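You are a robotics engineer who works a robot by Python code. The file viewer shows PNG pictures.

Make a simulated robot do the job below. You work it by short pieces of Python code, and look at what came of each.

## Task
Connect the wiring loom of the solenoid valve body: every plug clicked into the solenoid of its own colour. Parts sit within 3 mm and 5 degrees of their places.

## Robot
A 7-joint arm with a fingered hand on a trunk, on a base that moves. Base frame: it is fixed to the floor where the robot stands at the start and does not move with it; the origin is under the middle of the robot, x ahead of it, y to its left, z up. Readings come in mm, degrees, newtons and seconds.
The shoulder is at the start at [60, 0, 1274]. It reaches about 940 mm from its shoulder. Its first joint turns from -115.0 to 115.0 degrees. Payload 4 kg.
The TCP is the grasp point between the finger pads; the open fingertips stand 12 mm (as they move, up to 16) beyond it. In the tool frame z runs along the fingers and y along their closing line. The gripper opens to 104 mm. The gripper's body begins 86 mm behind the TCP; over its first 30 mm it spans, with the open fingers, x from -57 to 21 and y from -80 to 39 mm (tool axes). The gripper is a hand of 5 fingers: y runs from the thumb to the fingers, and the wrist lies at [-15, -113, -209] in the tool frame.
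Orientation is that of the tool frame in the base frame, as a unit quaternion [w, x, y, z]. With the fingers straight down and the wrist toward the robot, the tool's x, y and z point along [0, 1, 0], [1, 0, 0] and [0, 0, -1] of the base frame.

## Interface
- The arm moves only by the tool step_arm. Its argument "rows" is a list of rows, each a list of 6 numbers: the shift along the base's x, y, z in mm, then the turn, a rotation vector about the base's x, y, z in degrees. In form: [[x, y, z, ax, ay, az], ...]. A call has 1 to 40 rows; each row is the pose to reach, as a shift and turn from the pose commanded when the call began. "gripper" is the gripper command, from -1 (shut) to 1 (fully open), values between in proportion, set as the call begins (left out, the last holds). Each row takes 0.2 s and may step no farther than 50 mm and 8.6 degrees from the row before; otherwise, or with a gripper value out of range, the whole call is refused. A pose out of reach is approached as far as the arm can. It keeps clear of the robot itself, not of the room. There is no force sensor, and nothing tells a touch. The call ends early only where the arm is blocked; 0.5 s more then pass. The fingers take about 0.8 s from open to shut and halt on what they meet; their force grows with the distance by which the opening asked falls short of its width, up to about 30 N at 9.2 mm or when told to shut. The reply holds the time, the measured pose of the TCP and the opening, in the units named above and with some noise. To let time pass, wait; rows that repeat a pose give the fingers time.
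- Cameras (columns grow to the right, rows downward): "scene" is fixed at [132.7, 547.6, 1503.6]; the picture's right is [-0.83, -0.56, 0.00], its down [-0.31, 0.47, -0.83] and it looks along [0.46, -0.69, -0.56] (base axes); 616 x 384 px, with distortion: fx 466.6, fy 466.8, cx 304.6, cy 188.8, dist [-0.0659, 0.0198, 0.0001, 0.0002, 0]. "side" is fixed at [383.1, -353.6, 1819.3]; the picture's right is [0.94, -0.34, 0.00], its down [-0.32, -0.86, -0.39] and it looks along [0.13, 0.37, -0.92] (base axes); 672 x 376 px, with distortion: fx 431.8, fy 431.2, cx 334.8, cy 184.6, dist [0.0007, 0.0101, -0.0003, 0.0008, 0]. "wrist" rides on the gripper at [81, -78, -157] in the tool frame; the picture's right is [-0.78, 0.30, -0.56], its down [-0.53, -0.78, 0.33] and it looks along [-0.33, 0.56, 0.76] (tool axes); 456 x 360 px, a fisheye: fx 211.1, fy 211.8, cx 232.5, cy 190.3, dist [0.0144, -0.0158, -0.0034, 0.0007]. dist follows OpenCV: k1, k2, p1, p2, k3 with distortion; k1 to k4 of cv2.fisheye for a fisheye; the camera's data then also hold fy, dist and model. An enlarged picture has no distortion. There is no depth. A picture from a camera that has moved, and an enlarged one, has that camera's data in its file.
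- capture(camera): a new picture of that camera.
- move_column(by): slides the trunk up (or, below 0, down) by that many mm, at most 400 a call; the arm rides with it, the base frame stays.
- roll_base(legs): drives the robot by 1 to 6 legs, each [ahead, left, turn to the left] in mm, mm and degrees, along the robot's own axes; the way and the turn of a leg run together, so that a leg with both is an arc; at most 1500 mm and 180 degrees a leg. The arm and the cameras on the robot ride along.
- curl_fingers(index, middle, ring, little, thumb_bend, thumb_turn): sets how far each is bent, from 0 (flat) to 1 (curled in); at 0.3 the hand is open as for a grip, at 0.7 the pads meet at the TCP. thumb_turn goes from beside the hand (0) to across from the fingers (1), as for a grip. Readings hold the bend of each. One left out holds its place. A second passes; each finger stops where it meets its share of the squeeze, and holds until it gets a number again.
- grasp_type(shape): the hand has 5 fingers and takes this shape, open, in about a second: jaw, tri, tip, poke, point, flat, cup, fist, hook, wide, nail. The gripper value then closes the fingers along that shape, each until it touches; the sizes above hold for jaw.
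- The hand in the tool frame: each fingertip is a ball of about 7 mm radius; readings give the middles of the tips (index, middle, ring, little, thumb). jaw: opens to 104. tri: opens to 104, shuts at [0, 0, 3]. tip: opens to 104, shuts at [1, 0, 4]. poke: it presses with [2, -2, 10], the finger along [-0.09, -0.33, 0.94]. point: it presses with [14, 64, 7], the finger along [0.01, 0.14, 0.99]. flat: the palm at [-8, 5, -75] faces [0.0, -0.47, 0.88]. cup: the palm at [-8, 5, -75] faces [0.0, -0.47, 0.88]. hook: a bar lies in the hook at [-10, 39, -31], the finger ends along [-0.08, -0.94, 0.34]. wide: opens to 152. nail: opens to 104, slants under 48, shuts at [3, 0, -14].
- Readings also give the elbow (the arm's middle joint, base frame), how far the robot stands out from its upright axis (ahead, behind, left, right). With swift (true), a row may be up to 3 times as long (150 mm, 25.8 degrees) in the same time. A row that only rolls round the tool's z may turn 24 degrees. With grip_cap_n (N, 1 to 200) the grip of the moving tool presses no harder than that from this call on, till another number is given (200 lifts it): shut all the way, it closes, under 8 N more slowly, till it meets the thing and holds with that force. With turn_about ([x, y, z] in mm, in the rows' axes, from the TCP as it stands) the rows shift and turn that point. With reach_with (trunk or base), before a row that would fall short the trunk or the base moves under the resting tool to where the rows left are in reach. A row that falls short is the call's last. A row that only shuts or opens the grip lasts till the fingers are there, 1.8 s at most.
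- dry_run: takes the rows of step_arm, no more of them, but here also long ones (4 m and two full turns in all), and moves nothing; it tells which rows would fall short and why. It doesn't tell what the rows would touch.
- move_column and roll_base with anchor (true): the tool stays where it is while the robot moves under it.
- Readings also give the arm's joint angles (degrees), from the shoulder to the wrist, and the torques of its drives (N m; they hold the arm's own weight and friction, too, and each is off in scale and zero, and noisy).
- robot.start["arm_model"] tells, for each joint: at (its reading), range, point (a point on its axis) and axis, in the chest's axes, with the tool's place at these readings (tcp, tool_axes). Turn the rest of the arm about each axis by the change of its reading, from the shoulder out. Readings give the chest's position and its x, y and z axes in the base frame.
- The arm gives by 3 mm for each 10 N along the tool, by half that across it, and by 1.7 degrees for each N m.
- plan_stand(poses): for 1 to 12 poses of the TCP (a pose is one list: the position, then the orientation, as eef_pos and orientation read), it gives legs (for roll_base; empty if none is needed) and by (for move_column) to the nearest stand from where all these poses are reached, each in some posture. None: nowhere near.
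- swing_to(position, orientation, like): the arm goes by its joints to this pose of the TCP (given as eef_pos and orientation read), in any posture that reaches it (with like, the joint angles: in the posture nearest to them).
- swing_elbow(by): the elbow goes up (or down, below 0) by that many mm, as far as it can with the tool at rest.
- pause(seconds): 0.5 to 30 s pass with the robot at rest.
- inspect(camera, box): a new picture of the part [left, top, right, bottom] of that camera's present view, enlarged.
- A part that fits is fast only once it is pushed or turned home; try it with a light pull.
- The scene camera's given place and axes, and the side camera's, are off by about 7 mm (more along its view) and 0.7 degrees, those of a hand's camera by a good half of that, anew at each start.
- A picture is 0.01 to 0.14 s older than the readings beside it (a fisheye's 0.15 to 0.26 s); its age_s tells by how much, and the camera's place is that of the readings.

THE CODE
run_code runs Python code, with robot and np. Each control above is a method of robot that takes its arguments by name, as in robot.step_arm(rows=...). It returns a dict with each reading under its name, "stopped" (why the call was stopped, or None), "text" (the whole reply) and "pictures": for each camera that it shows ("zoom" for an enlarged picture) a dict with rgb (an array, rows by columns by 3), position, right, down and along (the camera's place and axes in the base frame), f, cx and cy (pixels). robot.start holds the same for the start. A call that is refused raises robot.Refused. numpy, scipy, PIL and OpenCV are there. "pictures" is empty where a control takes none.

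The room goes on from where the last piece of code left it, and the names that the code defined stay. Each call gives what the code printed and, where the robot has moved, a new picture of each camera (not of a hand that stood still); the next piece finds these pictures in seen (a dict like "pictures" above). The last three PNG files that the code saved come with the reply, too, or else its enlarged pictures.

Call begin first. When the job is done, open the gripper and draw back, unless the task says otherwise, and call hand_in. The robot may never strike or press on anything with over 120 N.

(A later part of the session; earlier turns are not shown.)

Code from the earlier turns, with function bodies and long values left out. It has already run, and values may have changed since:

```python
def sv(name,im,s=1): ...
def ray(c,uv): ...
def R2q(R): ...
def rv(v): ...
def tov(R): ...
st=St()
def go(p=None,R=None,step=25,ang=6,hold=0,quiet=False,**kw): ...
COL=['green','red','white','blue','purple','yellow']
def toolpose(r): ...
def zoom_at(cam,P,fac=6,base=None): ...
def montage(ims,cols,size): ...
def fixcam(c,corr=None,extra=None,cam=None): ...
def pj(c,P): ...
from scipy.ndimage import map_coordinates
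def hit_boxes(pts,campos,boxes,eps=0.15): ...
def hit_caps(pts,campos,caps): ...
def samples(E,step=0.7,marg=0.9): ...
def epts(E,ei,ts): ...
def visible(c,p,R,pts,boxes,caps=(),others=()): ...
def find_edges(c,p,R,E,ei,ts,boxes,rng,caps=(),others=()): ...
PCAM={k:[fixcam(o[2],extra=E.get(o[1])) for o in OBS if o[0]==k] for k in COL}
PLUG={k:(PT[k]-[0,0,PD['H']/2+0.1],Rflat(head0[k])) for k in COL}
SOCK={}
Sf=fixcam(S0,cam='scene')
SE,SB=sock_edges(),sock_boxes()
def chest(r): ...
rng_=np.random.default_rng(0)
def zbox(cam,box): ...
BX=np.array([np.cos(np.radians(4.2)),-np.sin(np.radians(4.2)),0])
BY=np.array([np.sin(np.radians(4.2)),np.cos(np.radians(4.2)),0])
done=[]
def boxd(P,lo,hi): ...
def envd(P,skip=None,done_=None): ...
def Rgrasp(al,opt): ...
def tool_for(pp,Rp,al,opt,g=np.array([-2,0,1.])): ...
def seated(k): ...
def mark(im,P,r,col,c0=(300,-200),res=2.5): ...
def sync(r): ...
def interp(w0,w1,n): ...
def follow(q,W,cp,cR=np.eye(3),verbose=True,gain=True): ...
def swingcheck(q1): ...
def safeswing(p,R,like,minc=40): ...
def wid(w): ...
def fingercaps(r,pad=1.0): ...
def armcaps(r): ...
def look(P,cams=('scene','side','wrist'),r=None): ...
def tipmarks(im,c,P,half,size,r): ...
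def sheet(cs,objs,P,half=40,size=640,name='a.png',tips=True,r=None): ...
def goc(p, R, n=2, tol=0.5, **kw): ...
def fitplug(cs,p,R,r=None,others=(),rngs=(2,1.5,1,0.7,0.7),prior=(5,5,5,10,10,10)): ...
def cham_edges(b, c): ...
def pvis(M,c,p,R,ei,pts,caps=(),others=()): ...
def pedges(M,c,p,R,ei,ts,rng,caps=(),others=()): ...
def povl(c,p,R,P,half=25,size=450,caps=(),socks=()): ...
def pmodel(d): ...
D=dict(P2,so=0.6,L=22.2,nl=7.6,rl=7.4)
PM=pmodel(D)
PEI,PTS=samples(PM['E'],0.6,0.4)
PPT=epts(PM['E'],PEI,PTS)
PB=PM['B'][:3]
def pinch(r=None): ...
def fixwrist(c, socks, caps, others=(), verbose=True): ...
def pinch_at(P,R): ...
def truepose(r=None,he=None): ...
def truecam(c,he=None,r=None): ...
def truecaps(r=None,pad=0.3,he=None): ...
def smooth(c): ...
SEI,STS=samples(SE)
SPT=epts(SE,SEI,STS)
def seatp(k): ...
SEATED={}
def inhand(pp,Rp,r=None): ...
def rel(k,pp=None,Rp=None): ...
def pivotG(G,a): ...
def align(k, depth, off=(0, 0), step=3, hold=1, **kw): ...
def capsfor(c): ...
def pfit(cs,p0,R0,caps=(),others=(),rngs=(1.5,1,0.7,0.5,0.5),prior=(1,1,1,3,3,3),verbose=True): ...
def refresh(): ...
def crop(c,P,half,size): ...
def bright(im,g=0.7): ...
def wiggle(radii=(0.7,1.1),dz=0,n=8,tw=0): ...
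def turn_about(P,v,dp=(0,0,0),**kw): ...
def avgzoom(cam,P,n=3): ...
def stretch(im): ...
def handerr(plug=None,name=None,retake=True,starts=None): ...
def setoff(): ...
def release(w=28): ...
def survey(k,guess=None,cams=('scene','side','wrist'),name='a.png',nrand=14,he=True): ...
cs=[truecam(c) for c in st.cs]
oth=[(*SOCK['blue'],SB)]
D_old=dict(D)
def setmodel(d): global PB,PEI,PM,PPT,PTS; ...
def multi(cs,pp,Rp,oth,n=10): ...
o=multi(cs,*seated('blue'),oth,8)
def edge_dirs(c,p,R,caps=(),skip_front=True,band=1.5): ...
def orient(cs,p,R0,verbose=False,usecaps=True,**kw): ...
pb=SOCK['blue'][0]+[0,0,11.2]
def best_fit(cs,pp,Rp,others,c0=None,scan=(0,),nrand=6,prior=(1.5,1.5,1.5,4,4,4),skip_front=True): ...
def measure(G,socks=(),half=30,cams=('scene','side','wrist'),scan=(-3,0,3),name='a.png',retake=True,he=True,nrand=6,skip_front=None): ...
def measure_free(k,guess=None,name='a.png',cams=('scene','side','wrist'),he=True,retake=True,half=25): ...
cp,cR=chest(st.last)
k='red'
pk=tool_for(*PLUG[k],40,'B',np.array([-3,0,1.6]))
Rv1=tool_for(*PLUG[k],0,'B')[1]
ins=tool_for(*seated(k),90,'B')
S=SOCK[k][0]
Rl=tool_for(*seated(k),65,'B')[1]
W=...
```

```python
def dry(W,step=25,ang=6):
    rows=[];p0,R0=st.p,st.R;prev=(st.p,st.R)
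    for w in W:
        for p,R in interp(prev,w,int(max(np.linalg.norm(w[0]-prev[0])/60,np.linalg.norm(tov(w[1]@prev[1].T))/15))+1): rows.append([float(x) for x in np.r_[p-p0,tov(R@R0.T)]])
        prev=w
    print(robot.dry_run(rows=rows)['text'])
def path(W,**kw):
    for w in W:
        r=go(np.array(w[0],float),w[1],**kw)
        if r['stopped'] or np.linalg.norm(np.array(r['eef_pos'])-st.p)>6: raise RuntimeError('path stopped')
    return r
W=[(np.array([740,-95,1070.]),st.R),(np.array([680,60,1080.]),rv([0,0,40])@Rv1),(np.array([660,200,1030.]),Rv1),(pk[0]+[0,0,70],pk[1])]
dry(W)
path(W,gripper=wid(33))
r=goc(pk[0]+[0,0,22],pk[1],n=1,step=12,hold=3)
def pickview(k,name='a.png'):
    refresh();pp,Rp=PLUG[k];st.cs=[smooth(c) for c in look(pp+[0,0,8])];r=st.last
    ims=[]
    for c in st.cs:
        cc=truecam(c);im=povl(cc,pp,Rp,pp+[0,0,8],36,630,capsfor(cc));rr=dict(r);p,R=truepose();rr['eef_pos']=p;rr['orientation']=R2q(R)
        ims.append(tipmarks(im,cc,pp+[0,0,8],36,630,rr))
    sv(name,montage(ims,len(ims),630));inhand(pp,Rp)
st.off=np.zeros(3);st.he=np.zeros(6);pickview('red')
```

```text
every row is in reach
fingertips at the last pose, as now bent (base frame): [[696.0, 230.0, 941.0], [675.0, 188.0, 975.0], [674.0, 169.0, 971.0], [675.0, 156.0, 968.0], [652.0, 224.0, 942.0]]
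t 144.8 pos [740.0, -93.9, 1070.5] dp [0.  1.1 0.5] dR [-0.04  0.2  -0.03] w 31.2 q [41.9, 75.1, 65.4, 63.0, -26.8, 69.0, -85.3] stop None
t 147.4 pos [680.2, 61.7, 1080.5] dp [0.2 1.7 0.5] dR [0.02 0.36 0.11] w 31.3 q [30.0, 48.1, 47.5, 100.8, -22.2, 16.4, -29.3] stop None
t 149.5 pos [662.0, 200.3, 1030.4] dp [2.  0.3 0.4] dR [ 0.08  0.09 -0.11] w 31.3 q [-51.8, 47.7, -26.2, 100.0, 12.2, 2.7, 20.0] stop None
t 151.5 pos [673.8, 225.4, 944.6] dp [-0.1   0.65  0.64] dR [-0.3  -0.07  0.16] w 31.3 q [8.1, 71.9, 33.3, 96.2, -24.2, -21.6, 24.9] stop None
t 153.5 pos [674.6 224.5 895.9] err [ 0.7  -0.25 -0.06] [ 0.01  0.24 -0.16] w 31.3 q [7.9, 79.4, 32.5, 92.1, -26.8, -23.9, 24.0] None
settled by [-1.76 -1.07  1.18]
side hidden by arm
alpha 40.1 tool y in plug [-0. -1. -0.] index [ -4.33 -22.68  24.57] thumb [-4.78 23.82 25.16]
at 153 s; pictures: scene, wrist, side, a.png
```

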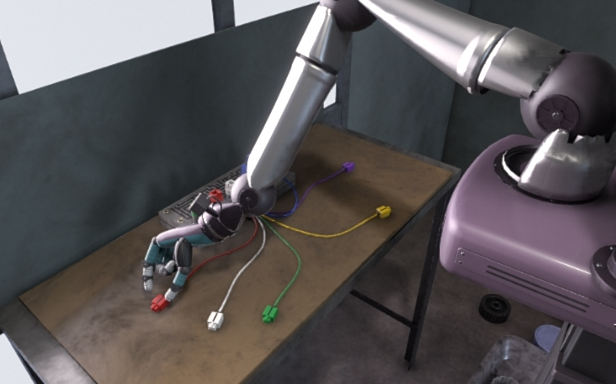

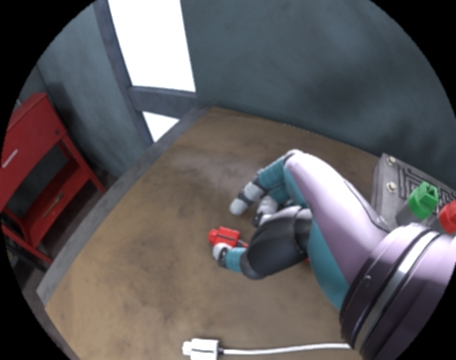

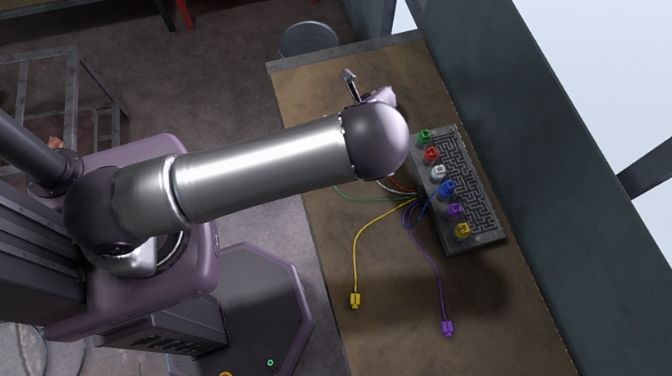

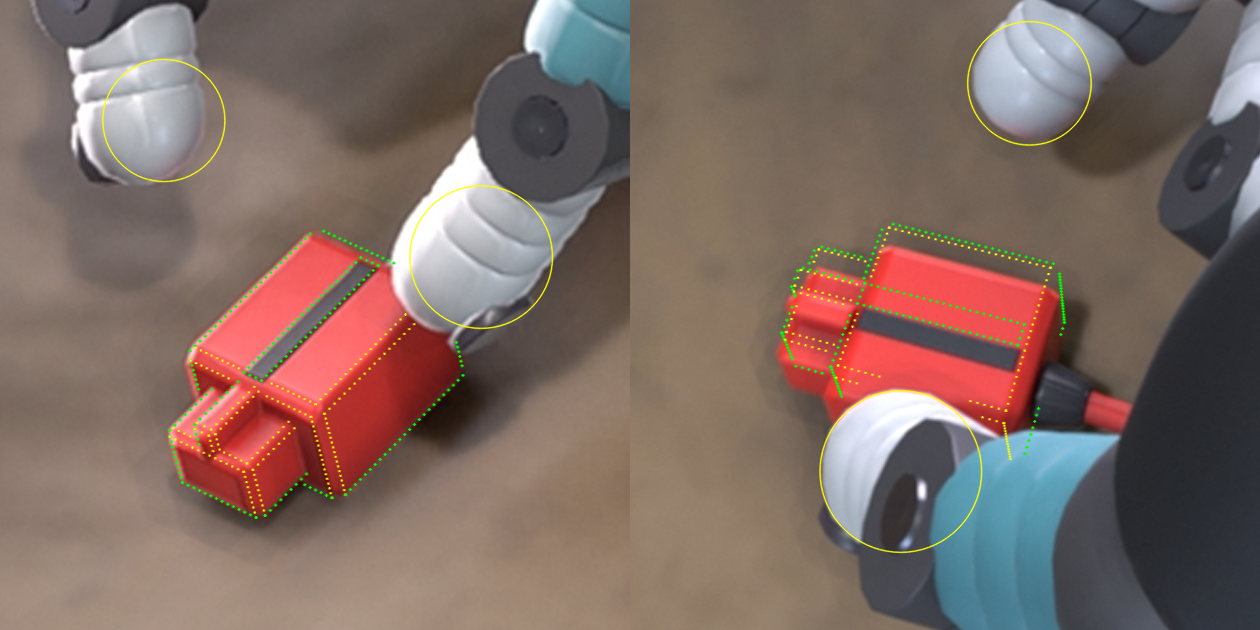

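```python
lying=['red','white','green','purple','yellow']
def handerr(plug=None,name=None,retake=True,starts=None,maxn=5):
    r=st.last;others=[(*plug,PB)] if plug is not None else []
    if retake:
        base=fixcam(robot.capture(camera='wrist')['pictures']['wrist'],cam='wrist');cand=[]
        LM=[(k,'S',SOCK[k]) for k in COL if k not in done]+[(k,'P',SEATED[k]) for k in done]+[(k,'L',PLUG[k]) for k in lying]
        for k,typ,pose in LM:
            v=pose[0]-base['position'];d=np.linalg.norm(v);ca=v@base['along']/d
            if ca<np.cos(np.radians(52)) or d>420: continue
            pts=pose[0]+(SPT[::5] if typ=='S' else PPT[::12])@pose[1].T
            h=hit_caps(pts,base['position'],fingercaps(r,1)[:-1])
            if plug is not None: h|=hit_boxes((pts-plug[0])@plug[1],(base['position']-plug[0])@plug[1],PB,-1)
            if h.mean()>0.55: continue
            cand.append((d*(1+h.mean())/ca*(1.3 if typ=='P' else 1),k,typ,pose))
        Z=[]
        for _,k,typ,pose in sorted(cand,key=lambda c:c[0])[:maxn]:
            z=zoom_at('wrist',pose[0],6,base)
            if z is not None: Z.append((k,typ,pose,smooth(fixcam(z))))
        st.Z=Z
    Z=st.Z
    if not Z: print('no landmarks seen');st.he=np.r_[st.p+st.off-toolpose(r)[0],0,0,0];return
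    if starts is None:
        b=np.r_[st.p+st.off-toolpose(r)[0],0,0,0]
        starts=[st.he.copy(),b]+[b+np.r_[d,0,0,0] for d in ([0,0,1.5],[0,0,-1.5],[1.5,1,0],[-1.5,-1,0],[1.5,-1,0],[-1.5,1,0])]
    prior=np.array([2,2,2,.15,.15,.15]);best=None
    for x in starts:
        for rng in (2.2,1.2,0.8,0.6):
            caps=truecaps(r,1.0,x);M=[]
            for k,typ,pose,c in Z:
                cc=truecam(c,x)
                if typ=='S': m=find_edges(cc,*pose,SE,SEI,STS,SB,rng,caps,others);pts=SPT
                else: m=pedges(PM,cc,*pose,PEI,PTS,rng,caps,others+([(*SOCK[k],SB)] if typ=='P' else []));pts=PPT
                if m: m['P']=pose[0]+pts[m['idx']]@pose[1].T;m['c0']=c;m['k']=k+typ;m['w']=m['w']*(0.5 if typ=='P' else 1);M.append(m)
            f=lambda x:np.concatenate([((pj(truecam(m['c0'],x),m['P'])-m['tgt'])*m['nv']).sum(1)/m['sc'] for m in M])
            w0=np.concatenate([m['w'] for m in M])
            for it in range(3):
                rr=f(x);J=np.array([(f(x+np.eye(6)[i]*1e-3)-rr)/1e-3 for i in range(6)]).T
                w=w0/(1+(rr/(0.45*rng))**2)/0.25**2/8;H=J.T@(J*w[:,None])+np.diag(1/prior**2);x=x-np.linalg.solve(H,J.T@(w*rr)+x/prior**2)
        sc=(w0*np.exp(-0.5*(f(x)/0.25)**2)).sum()
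        if best is None or sc>best[0]: best=(sc,x,H,M)
    sc,x,H,M=best;st.he=x
    print('hand err',x,'sd',np.sqrt(np.diag(np.linalg.inv(H)))[:3],'score %.0f of'%sc,[(m['k'],int(m['w'].sum())) for m in M],'true-cmd',truepose()[0]-st.p)
def pickview(k,name='a.png'):
    refresh();handerr();pp,Rp=PLUG[k];st.cs=[smooth(c) for c in look(pp+[0,0,8])];r=st.last
    ims=[]
    for c in st.cs:
        cc=truecam(c);im=povl(cc,pp,Rp,pp+[0,0,8],36,630,capsfor(cc));rr=dict(r);p,R=truepose();rr['eef_pos']=p;rr['orientation']=R2q(R)
        ims.append(tipmarks(im,cc,pp+[0,0,8],36,630,rr))
    sv(name,montage(ims,len(ims),630));return inhand(pp,Rp)
st.off=np.array([2.,0,0]);pickview('red');setoff()
```

```text
hand err [ 3.22  1.07 -1.08 -0.   -0.03  0.27] sd [0.1  0.13 0.17] score 305 of [('redL', 204), ('whiteL', 226)] true-cmd [3.51 0.23 0.52]
side hidden by arm
alpha 40.1 tool y in plug [ 0. -1. -0.] index [ -3.57 -25.99  23.5 ] thumb [-4.24 20.5  24.07]
offset true - commanded [3.51 0.23 0.52]
at 153 s; pictures: a.png
```

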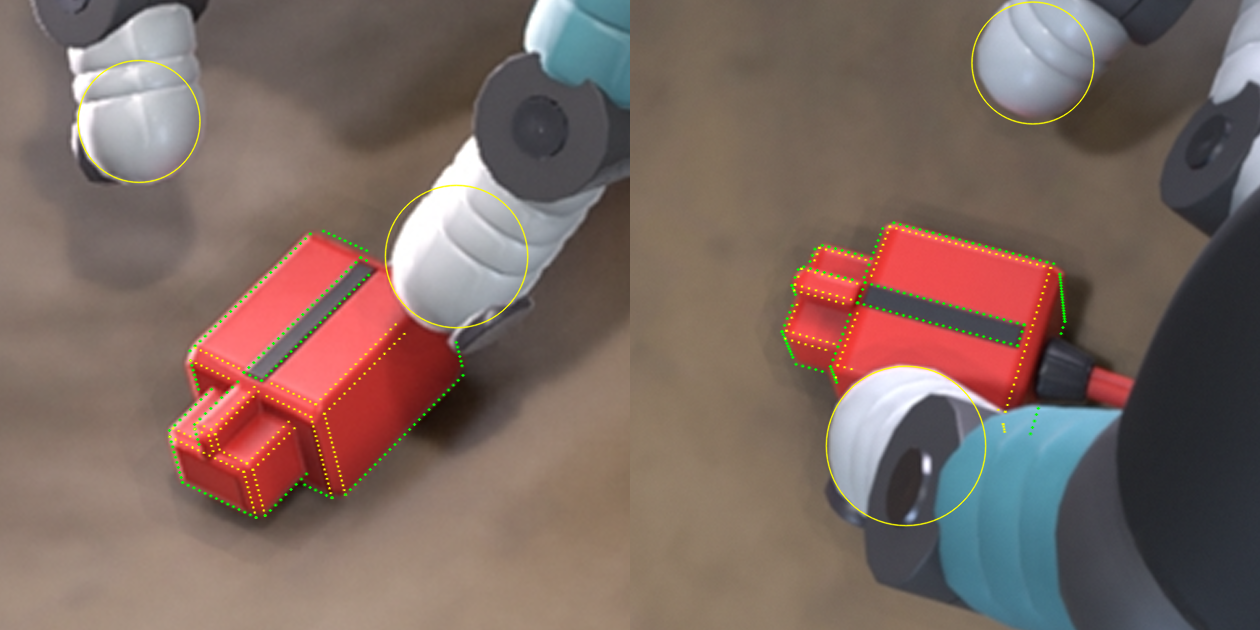

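```python
def gotrue(p,R,**kw):
    pt,Rt=truepose();Q=R@Rt.T
    return go(st.p+(p-pt),Q@st.R,**kw)
pk=tool_for(*PLUG['red'],40,'B',np.array([-3.3,0,1.0]))
r=gotrue(pk[0]+[0,0,14],pk[1],step=6,hold=0)
r=go(st.p+[0,0,-14],step=4,hold=3)
G=pickview('red')
```

```text
t 154.3 pos [670.5, 224.7, 887.5] dp [0.07 0.48 0.66] dR [ 0.05  0.54 -0.06] w 31.3 q [7.7, 80.6, 32.3, 91.6, -27.0, -24.5, 23.8] stop None
t 156.0 pos [669.9, 223.7, 873.6] dp [-0.53 -0.52  0.76] dR [ 0.16  0.44 -0.01] w 31.4 q [7.8, 82.8, 32.3, 89.9, -28.2, -24.7, 23.8] stop None
settled by [1.46 0.22 0.03]
hand err [ 1.68  0.54  0.35 -0.01  0.09 -0.09] sd [0.06 0.1  0.15] score 338 of [('redL', 252), ('whiteL', 236)] true-cmd [2.61 0.23 1.13]
side hidden by arm
alpha 40.3 tool y in plug [-0. -1. -0.] index [ -3.35 -23.01   1.44] thumb [-2.89 24.49  2.16]
at 156 s; pictures: scene, wrist, side, a.png
```

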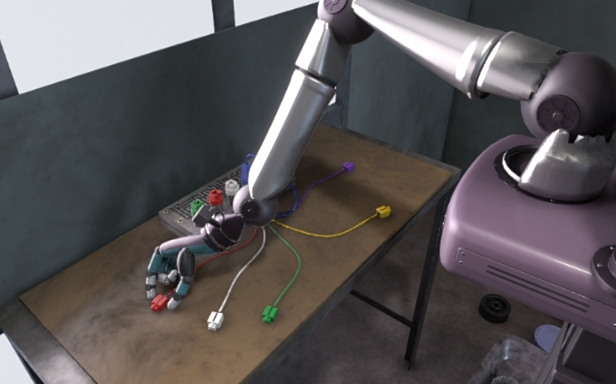

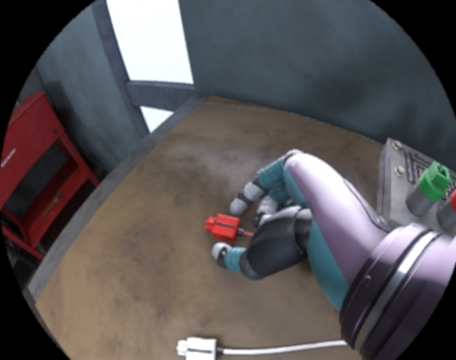

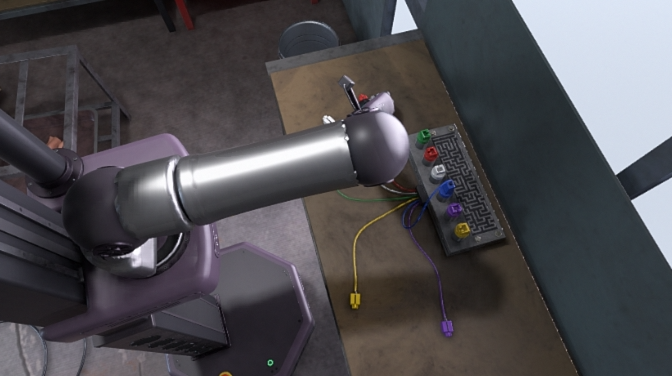

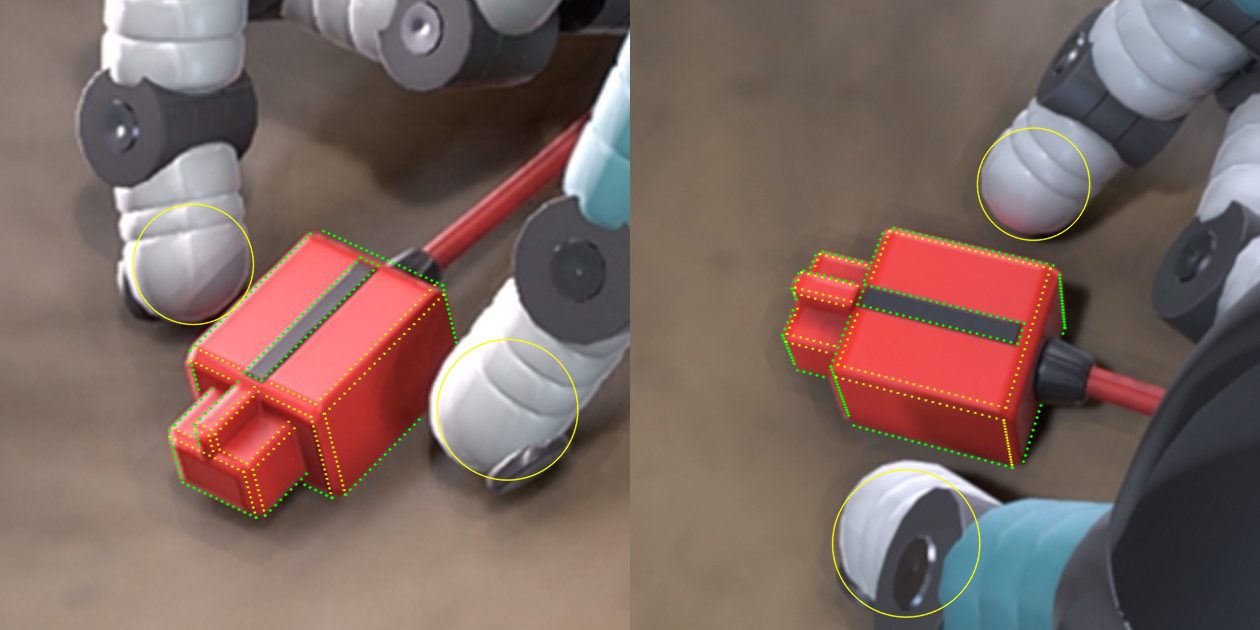

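```python
go(st.p+[0,0,-0.6],quiet=True)
r=go(gripper=-1,grip_cap_n=10,hold=6);print(r['fingertips'],r['grip_width'])
lying.remove('red')
def Gnom(al,opt,g): 
    Rg=Rgrasp(al,opt).T;return (pinch()-Rg@np.array(g,float),Rg)
G=Gnom(40,'B',[-3,0,1.1])
path([(st.p+[0,-6,30],st.R)],step=8)
path([(np.array([665,170,955.]),Rv1)],step=12,ang=5,hold=2)
G=measure(G)
```

```text
t 158.5 pos [670.0, 223.6, 873.3] dp [-0.43 -0.62  1.06] dR [ 0.09  0.21 -0.09] w 14.3 q [7.8, 82.9, 32.3, 89.9, -28.3, -25.0, 23.7] stop None
[[0.0, 13.8, 3.8], [-7.7, -2.8, -55.6], [-25.2, -6.8, -63.3], [-35.8, -7.0, -68.7], [0.8, -15.1, 2.6]] 14.3
t 159.9 pos [671.0, 218.5, 902.0] dp [ 0.57  0.28 -0.24] dR [-0.03  0.46 -0.09] w 15.4 q [8.9, 78.3, 32.7, 93.6, -26.9, -24.0, 24.0] stop None
t 162.8 pos [664.8, 170.5, 954.9] dp [-0.2  0.5 -0.1] dR [-0.07 -0.25  0.05] w 13.4 q [-42.5, 55.9, -17.8, 99.9, 18.8, -8.2, 10.0] stop None
settled by [ 0.67 -0.87  1.21]
hand err [ 1.24  0.97  0.7   0.01 -0.03  0.04] sd [0.24 0.38 1.02] score 188 of [('whiteL', 230)] true-cmd [1.71 0.6  1.81]
edge score 288 -> 308 [200, 69, 174] dir-fit change [ 0.76 -2.5   1.75] sd [1.29 1.15 0.63] rms 0.41
alpha 39.3 tool y in plug [-0.   -1.    0.03] index [ -4.36 -12.76   4.01] thumb [-4.11 15.93  3.36]
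at 163 s; pictures: scene, wrist, side, a.png
```

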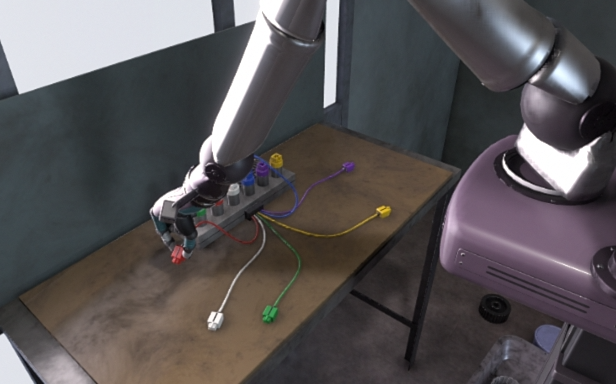

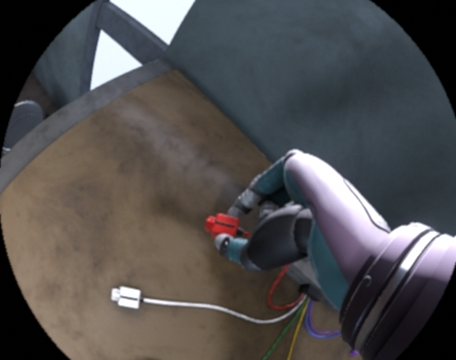

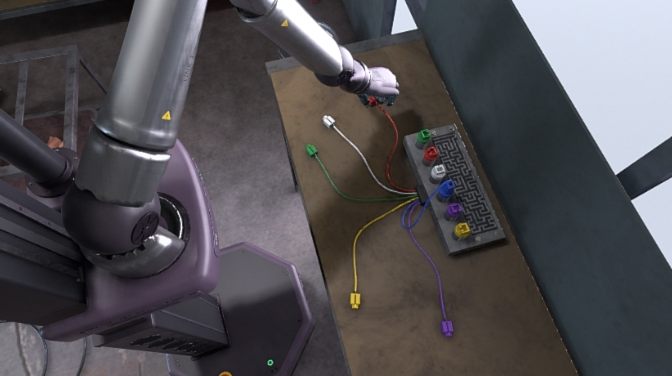

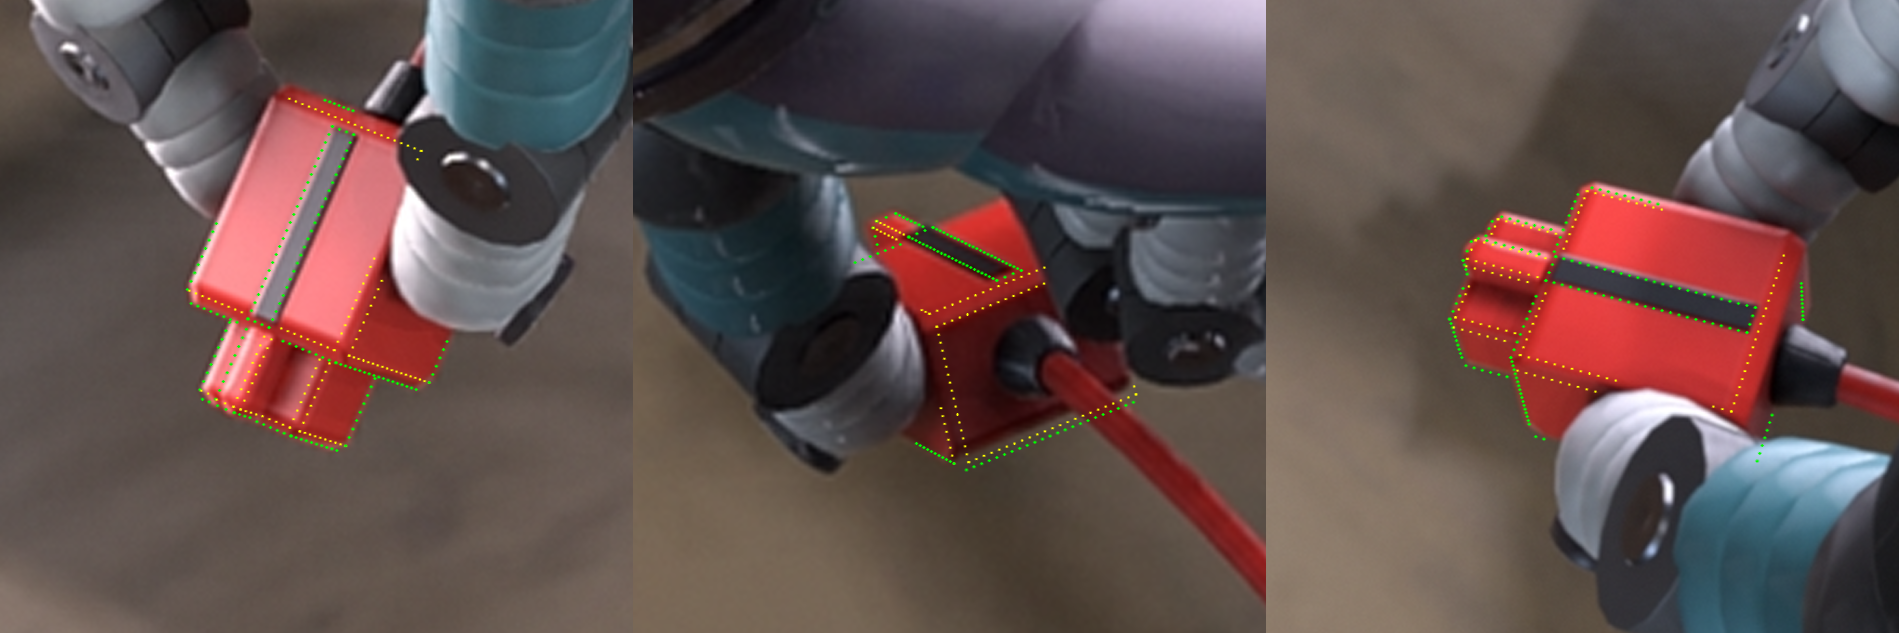

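```python
S=SOCK['red'][0];Rl=tool_for(*seated('red'),65,'B')[1];G=Gnom(39.5,'B',[-3.5,0,2])
W=[(np.array([695,80,1025.]),rv([0,0,40])@Rv1),(S+BX*15+[0,0,65],Rl)]
dry(W);path(W,step=12,ang=4)
r=path([(S+BX*27+[0,0,34]-st.off*[1,1,0],Rl)],step=8,hold=3)
G=measure(G,socks=('red','white','green'),scan=(-6,-3,0,3,6))
```

```text
every row is in reach
fingertips at the last pose, as now bent (base frame): [[762.0, 17.0, 1012.0], [743.0, 1.0, 1071.0], [754.0, -2.0, 1084.0], [763.0, -3.0, 1094.0], [758.0, -12.0, 1012.0]]
t 165.6 pos [694.6, 80.0, 1025.0] dp [-0.4  0.   0. ] dR [-0.04 -0.11  0.11] w 13.5 q [23.7, 55.7, 42.4, 97.2, -31.0, 11.0, -22.6] stop None
t 169.3 pos [758.9, 4.7, 1014.8] dp [ 0.04  1.9  -0.8 ] dR [-0.13  0.16 -0.04] w 13.5 q [43.4, 78.9, 67.0, 86.2, -49.5, 29.0, -75.4] stop None
t 171.2 pos [768.4, 2.0, 985.3] dp [1.08 0.31 0.7 ] dR [-0.05  0.04  0.1 ] w 13.6 q [41.9, 82.7, 65.6, 83.1, -50.1, 28.1, -77.9] stop None
settled by [-1.41 -0.85  0.47]
side hidden by arm
hand err [ 2.37 -0.25 -0.66 -0.11  0.03  0.05] sd [0.15 0.08 0.18] score 484 of [('redS', 154), ('whiteS', 123), ('greenS', 174), ('blueP', 58), ('whiteL', 212)] true-cmd [ 2.05 -0.79  0.51]
edge score 285 -> 282 [204, 200] dir-fit change [-0.46  0.66  0.54] sd [2.32 0.81 0.4 ] rms 0.10
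alpha 38.4 tool y in plug [-0.   -1.    0.03] index [ -3.9  -13.53   1.99] thumb [-3.57 15.17  1.41]
nose tip in socket frame (depth, w, u) [-10.15   1.12 -18.35] turn about (n,w,u) [  1.7  -26.9    0.81]
at 171 s; pictures: scene, wrist, side, a.png
```

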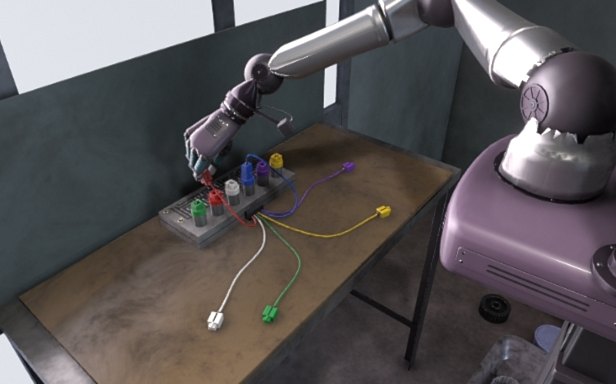

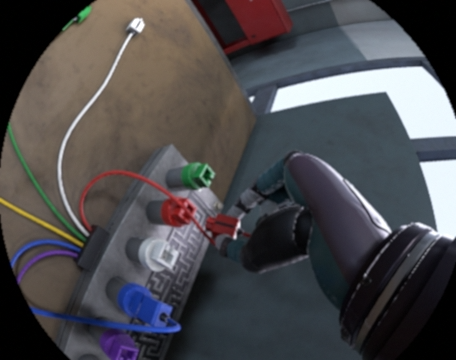

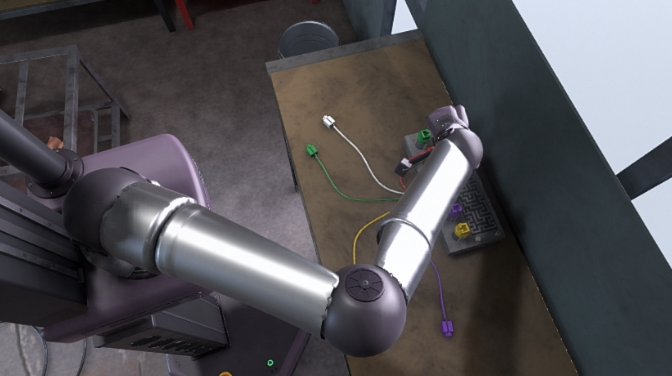

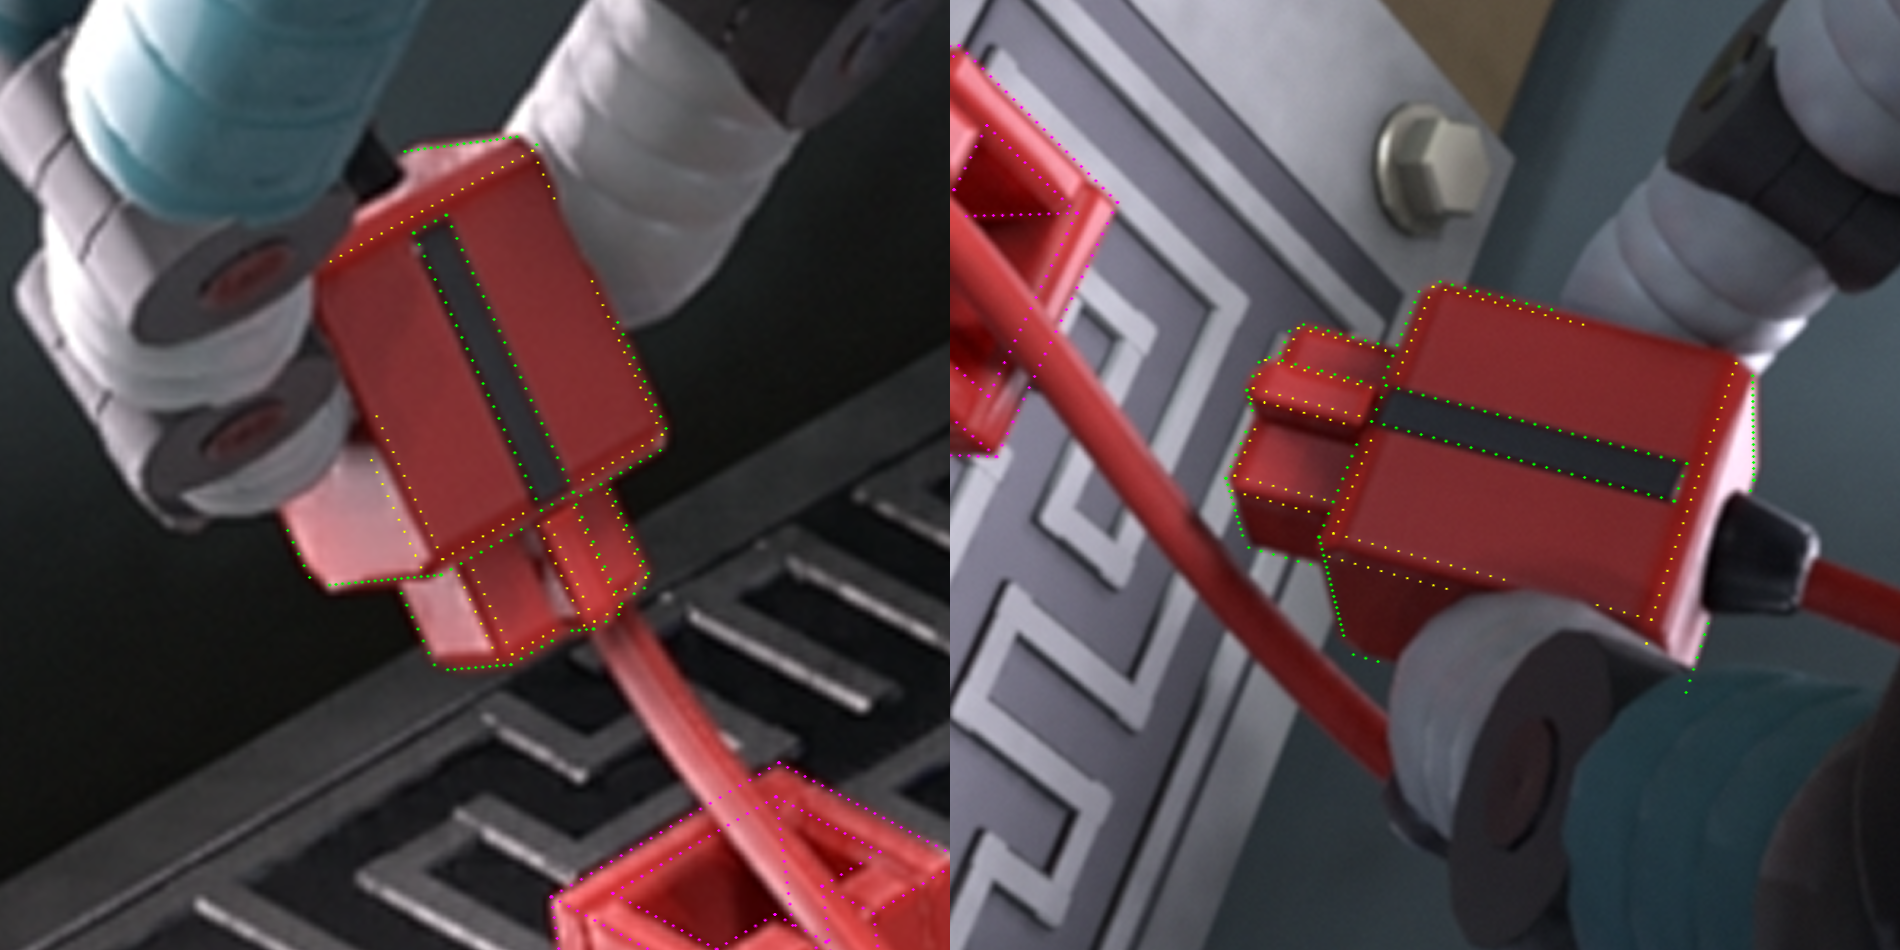

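```python
a=fixcam(zoom_at('scene',S+[0,-10,0],3.5,Sf));sv('a.png',a['rgb'],2)
b=zbox('wrist',[70,110,300,340]);sv('b.png',b['rgb'],2)
```

```text
at 171 s; pictures: a.png, b.png
```

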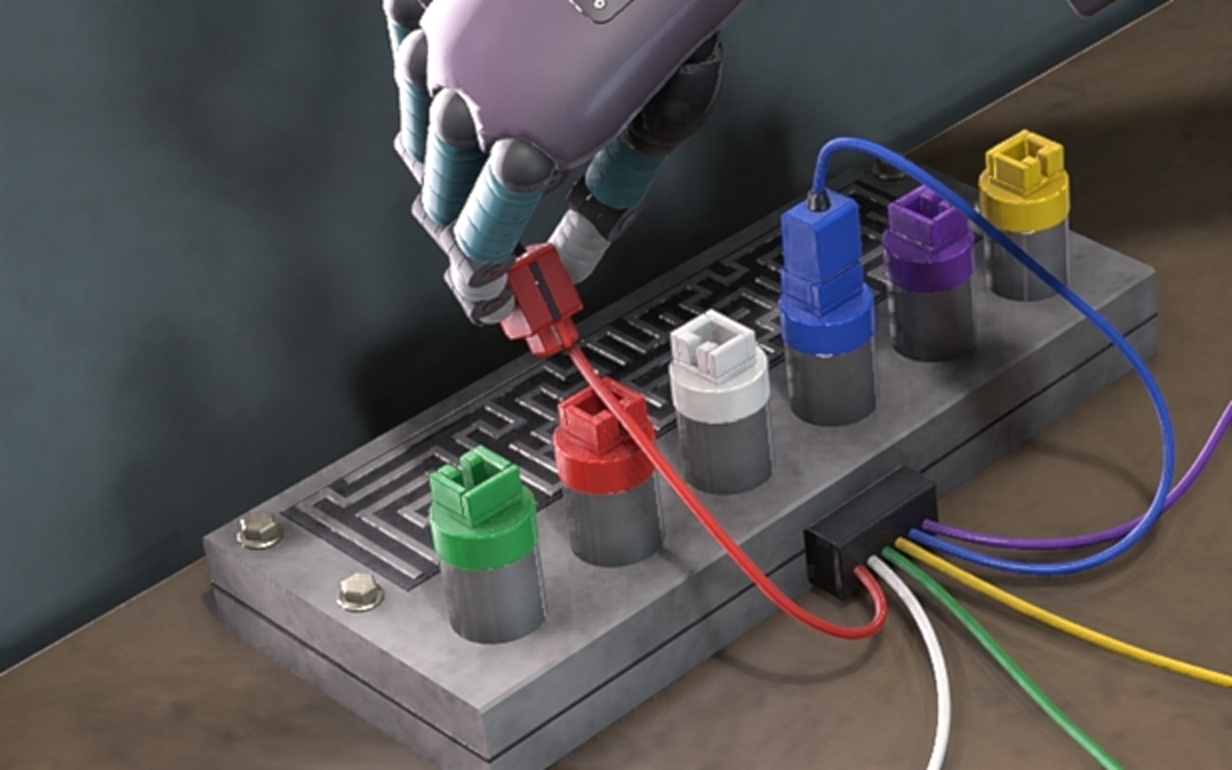

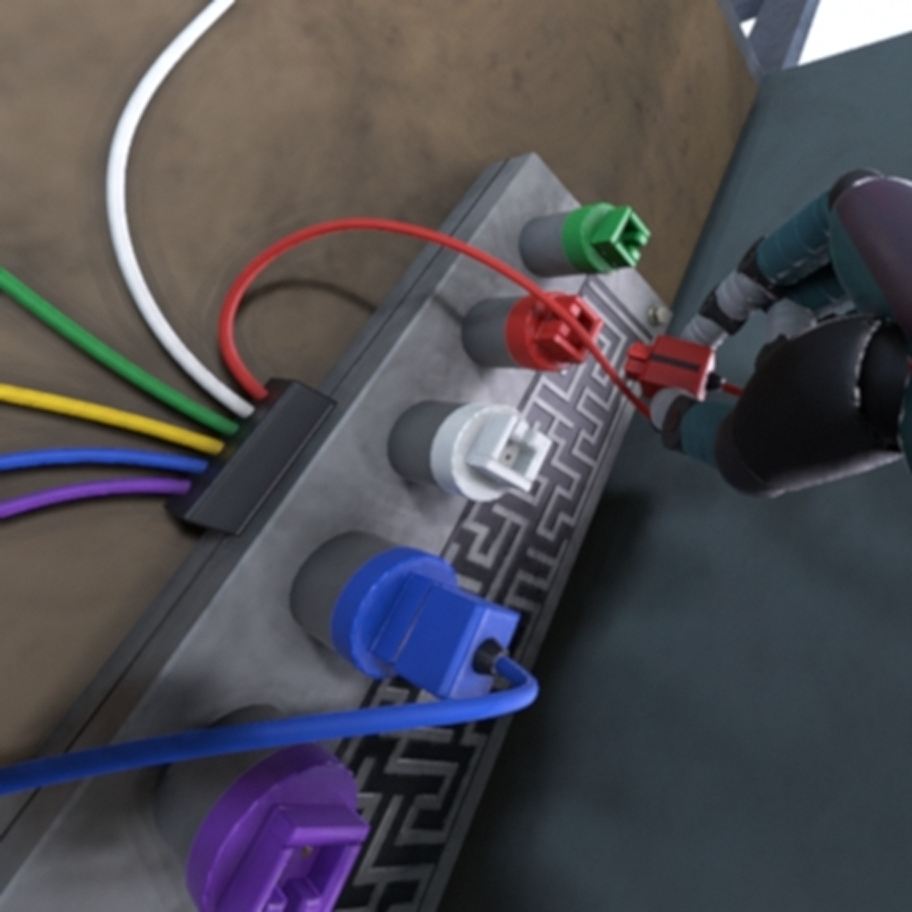

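```python
setoff()
base=st.p+BX*3+BY*1.1
path([(base-BY*32,st.R)],step=8)
path([(base-BY*32+BX*4+[0,0,-16.5],st.R)],step=5)
path([(base+BX*4+[0,0,-16.5],st.R)],step=6,hold=2)
G=measure(G,socks=('red','white','green'),scan=(-3,0,3))
a=fixcam(zoom_at('scene',S+[0,-10,0],3.5,Sf));b=zbox('wrist',[70,110,300,340]);sv('b.png',montage([a['rgb'],b['rgb']],2,900))
```

```text
offset true - commanded [ 2.05 -0.79  0.51]
t 172.4 pos [767.7, -27.6, 985.4] dp [-0.35  1.75  0.8 ] dR [-0.05  0.16  0.1 ] w 13.6 q [45.4, 84.1, 67.2, 82.1, -49.1, 31.0, -82.3] stop None
t 173.7 pos [772.5, -28.1, 967.6] dp [ 0.46  1.54 -0.5 ] dR [-0.05  0.16  0.1 ] w 11.8 q [44.6, 86.0, 66.5, 80.5, -49.3, 30.5, -83.6] stop None
t 175.3 pos [774.9, 2.4, 968.1] dp [0.52 0.13 0.  ] dR [-0.05  0.16  0.1 ] w 11.8 q [41.0, 85.6, 65.7, 80.5, -51.6, 28.3, -78.8] stop None
settled by [-0.35 -0.67  0.74]
side hidden by arm
hand err [ 1.94 -1.33 -0.47 -0.03  0.   -0.02] sd [0.15 0.09 0.17] score 360 of [('whiteS', 123), ('redS', 162), ('greenS', 175), ('blueP', 61)] true-cmd [ 2.11 -1.87  0.27]
edge score 282 -> 268 [185, 192] dir-fit change [-3.58  0.35  0.21] sd [2.17 0.96 0.42] rms 0.31
alpha 38.3 tool y in plug [-0.02 -1.   -0.04] index [ -4.13 -13.55   2.22] thumb [-4.08 15.53  3.39]
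nose tip in socket frame (depth, w, u) [  7.13   1.38 -26.62] turn about (n,w,u) [ -2.7  -26.89   0.83]
at 175 s; pictures: scene, wrist, side, a.png, b.png
```

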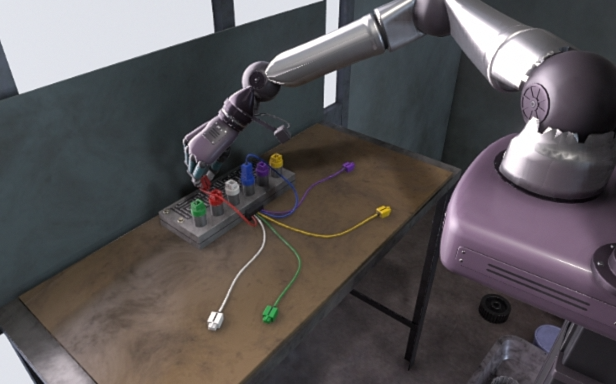

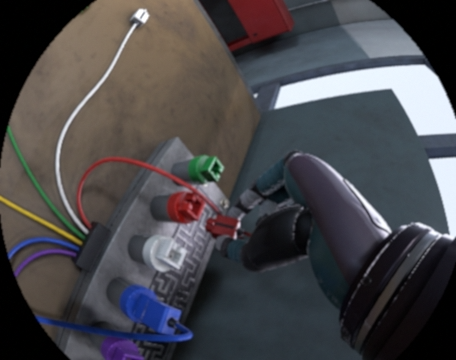

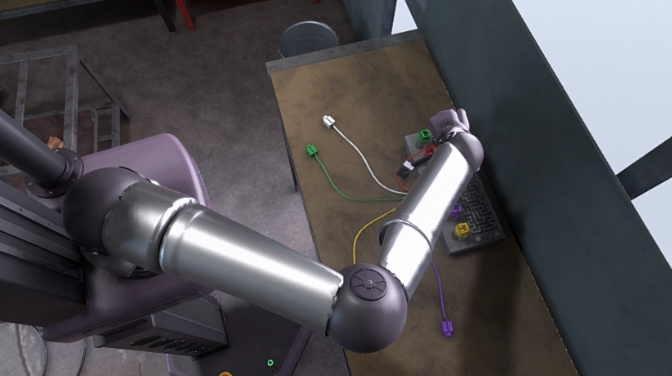

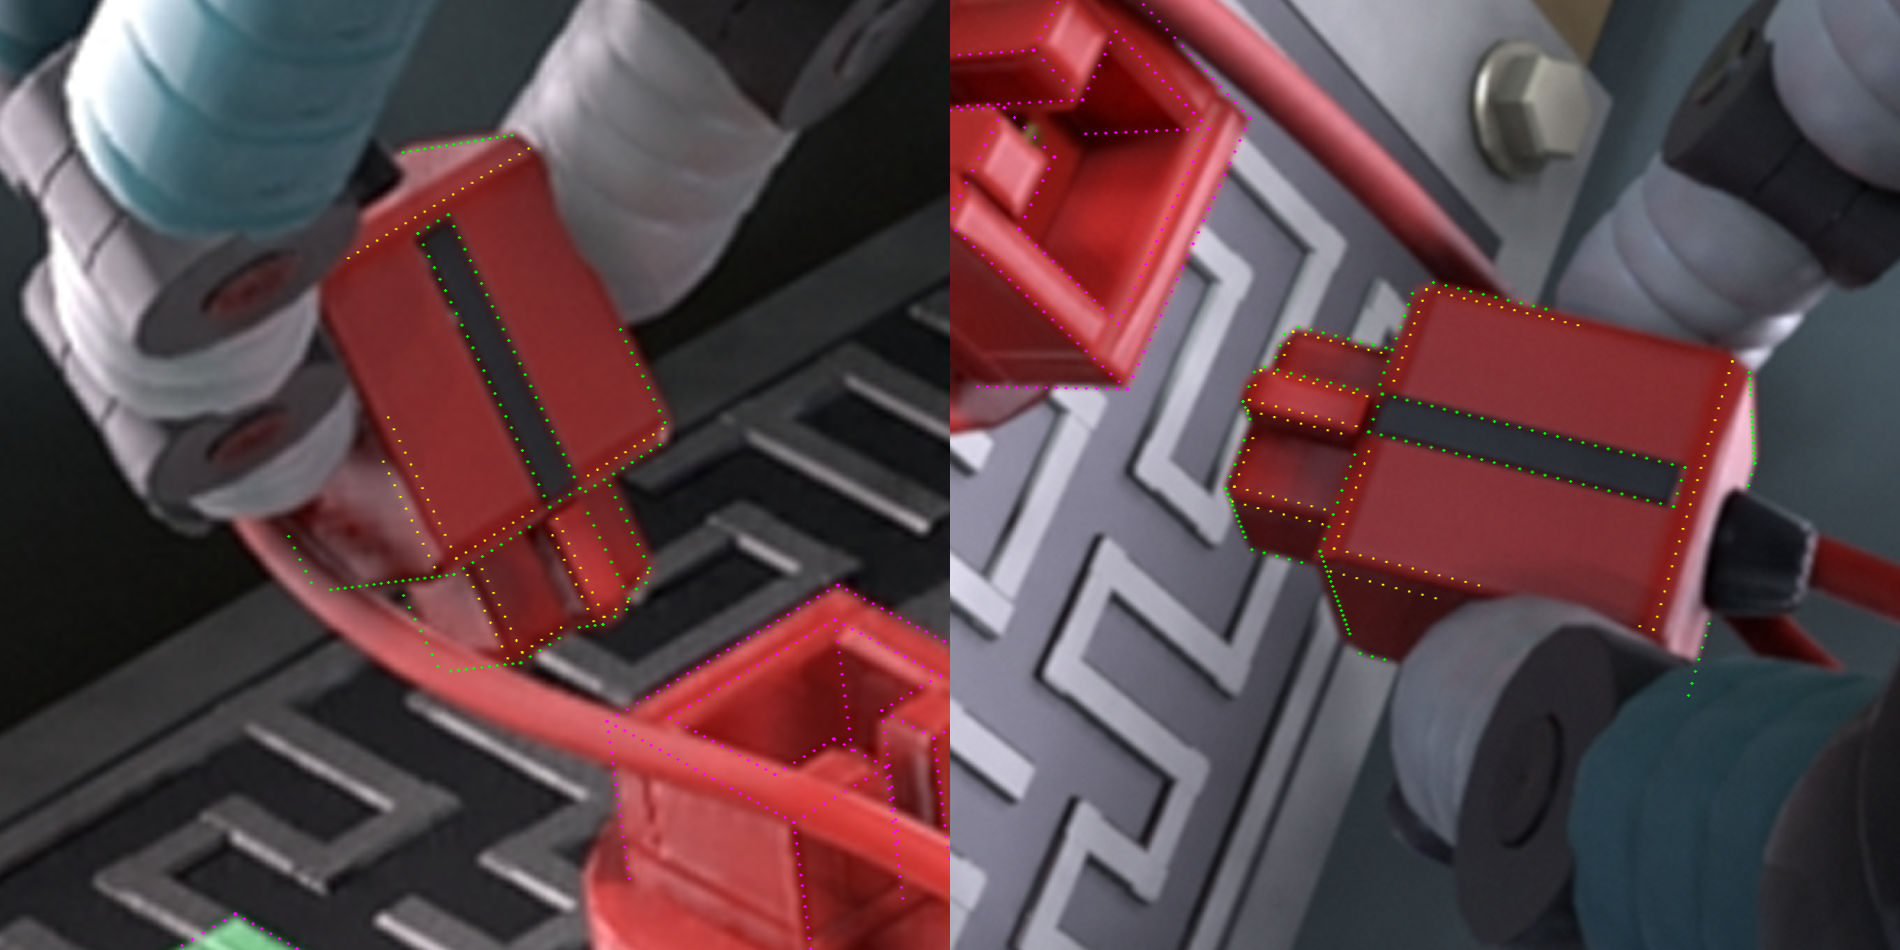

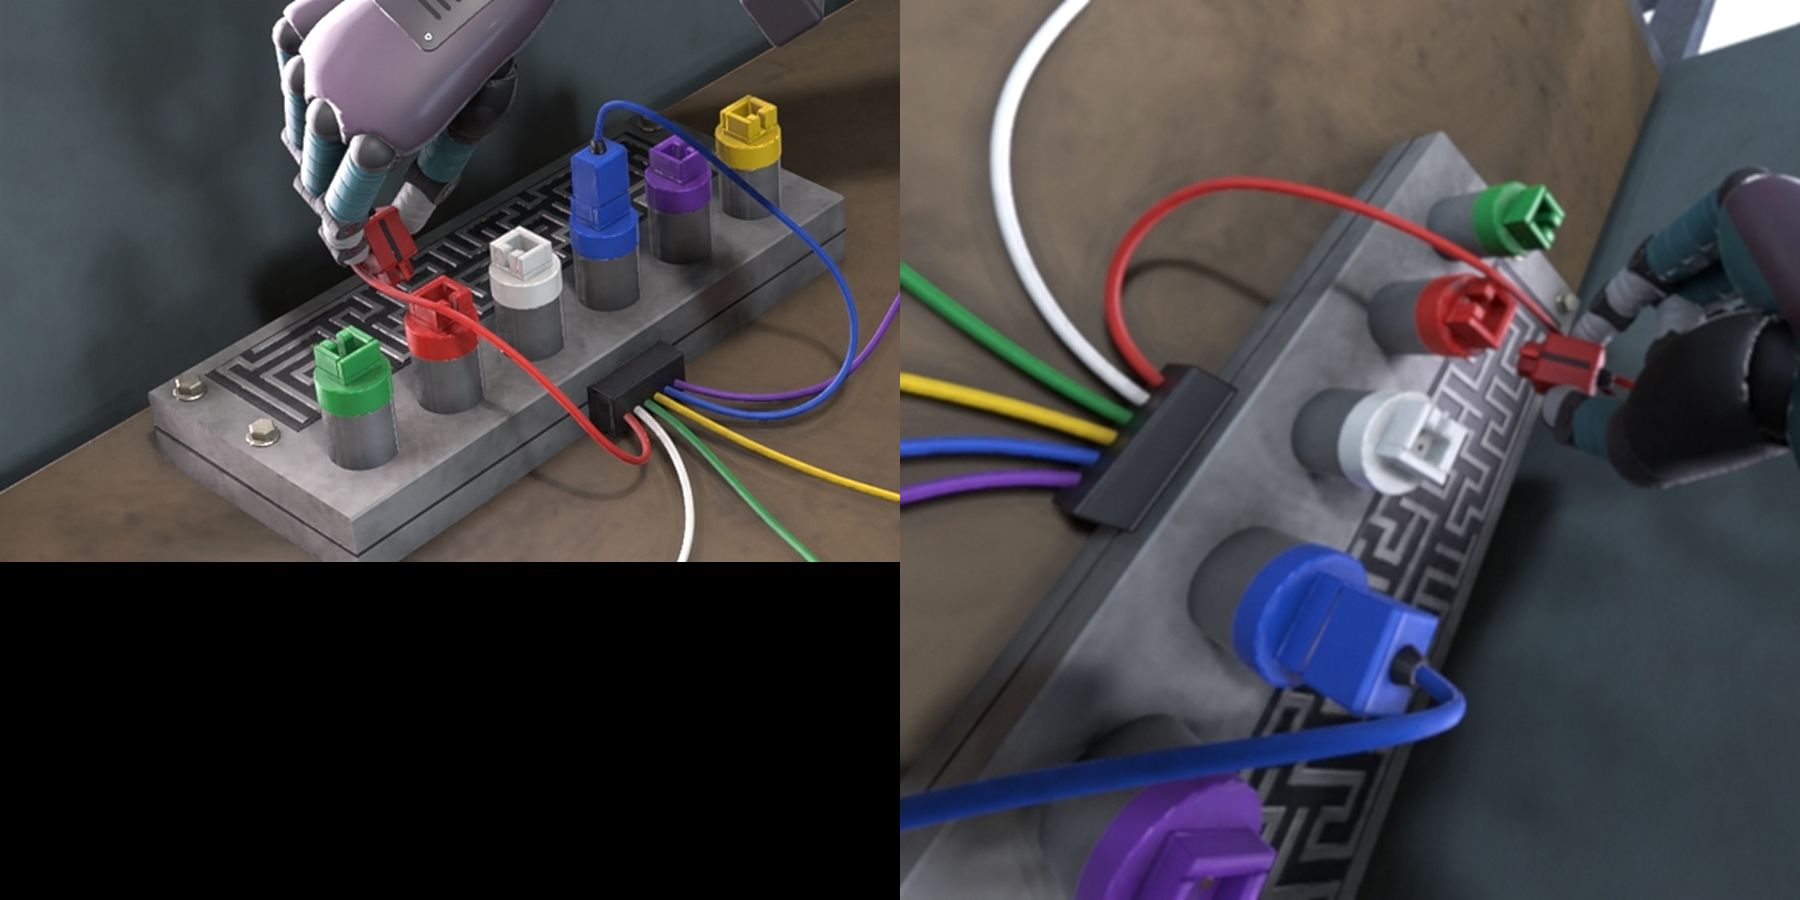

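```python
U=SOCK['red'][1][:,2];Wd=SOCK['red'][1][:,1]
r=go(st.p+U*10-Wd*1.0,step=3,hold=0)
r=go(st.p+U*12.5+[0,0,0.5],step=1.5,hold=2);print(r['fingertips'])
G=measure(G,socks=('red','white','green'),scan=(-30,-24,-18,-12))
```

```text
t 176.5 pos [765.0, 5.7, 967.8] dp [ 0.52  1.71 -0.3 ] dR [-0.14  0.05 -0.04] w 12.5 q [41.6, 84.7, 64.8, 82.9, -52.0, 26.7, -77.6] stop None
t 178.8 pos [753.9, 5.6, 969.7] dp [1.89 0.72 1.1 ] dR [-0.14  0.05 -0.04] w 11.1 q [42.6, 83.3, 63.7, 86.0, -52.3, 24.9, -76.2] stop None
[[0.0, 13.8, 3.8], [-9.3, -3.1, -57.3], [-24.3, -4.9, -63.4], [-37.9, -5.9, -68.4], [0.7, -15.7, 4.1]]
settled by [-1.46 -0.52  0.35]
side hidden by arm
hand err [ 2.1  -1.73 -0.48 -0.08  0.05 -0.01] sd [0.15 0.06 0.14] score 477 of [('whiteS', 131), ('greenS', 174), ('redS', 126), ('blueP', 70), ('whiteL', 214)] true-cmd [ 2.53 -1.54  0.98]
edge score 114 -> 114 [90, 101] dir-fit change [ 0.06 -0.   -0.02] sd [4.81 5.   0.76] rms 0.21
alpha 28.5 tool y in plug [-0.02 -1.   -0.09] index [ -5.21 -13.38   2.87] thumb [-3.99 15.97  5.73]
nose tip in socket frame (depth, w, u) [ 6.   -0.48 -1.27] turn about (n,w,u) [ -5.53 -36.88  -0.66]
at 179 s; pictures: scene, wrist, side, a.png
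```

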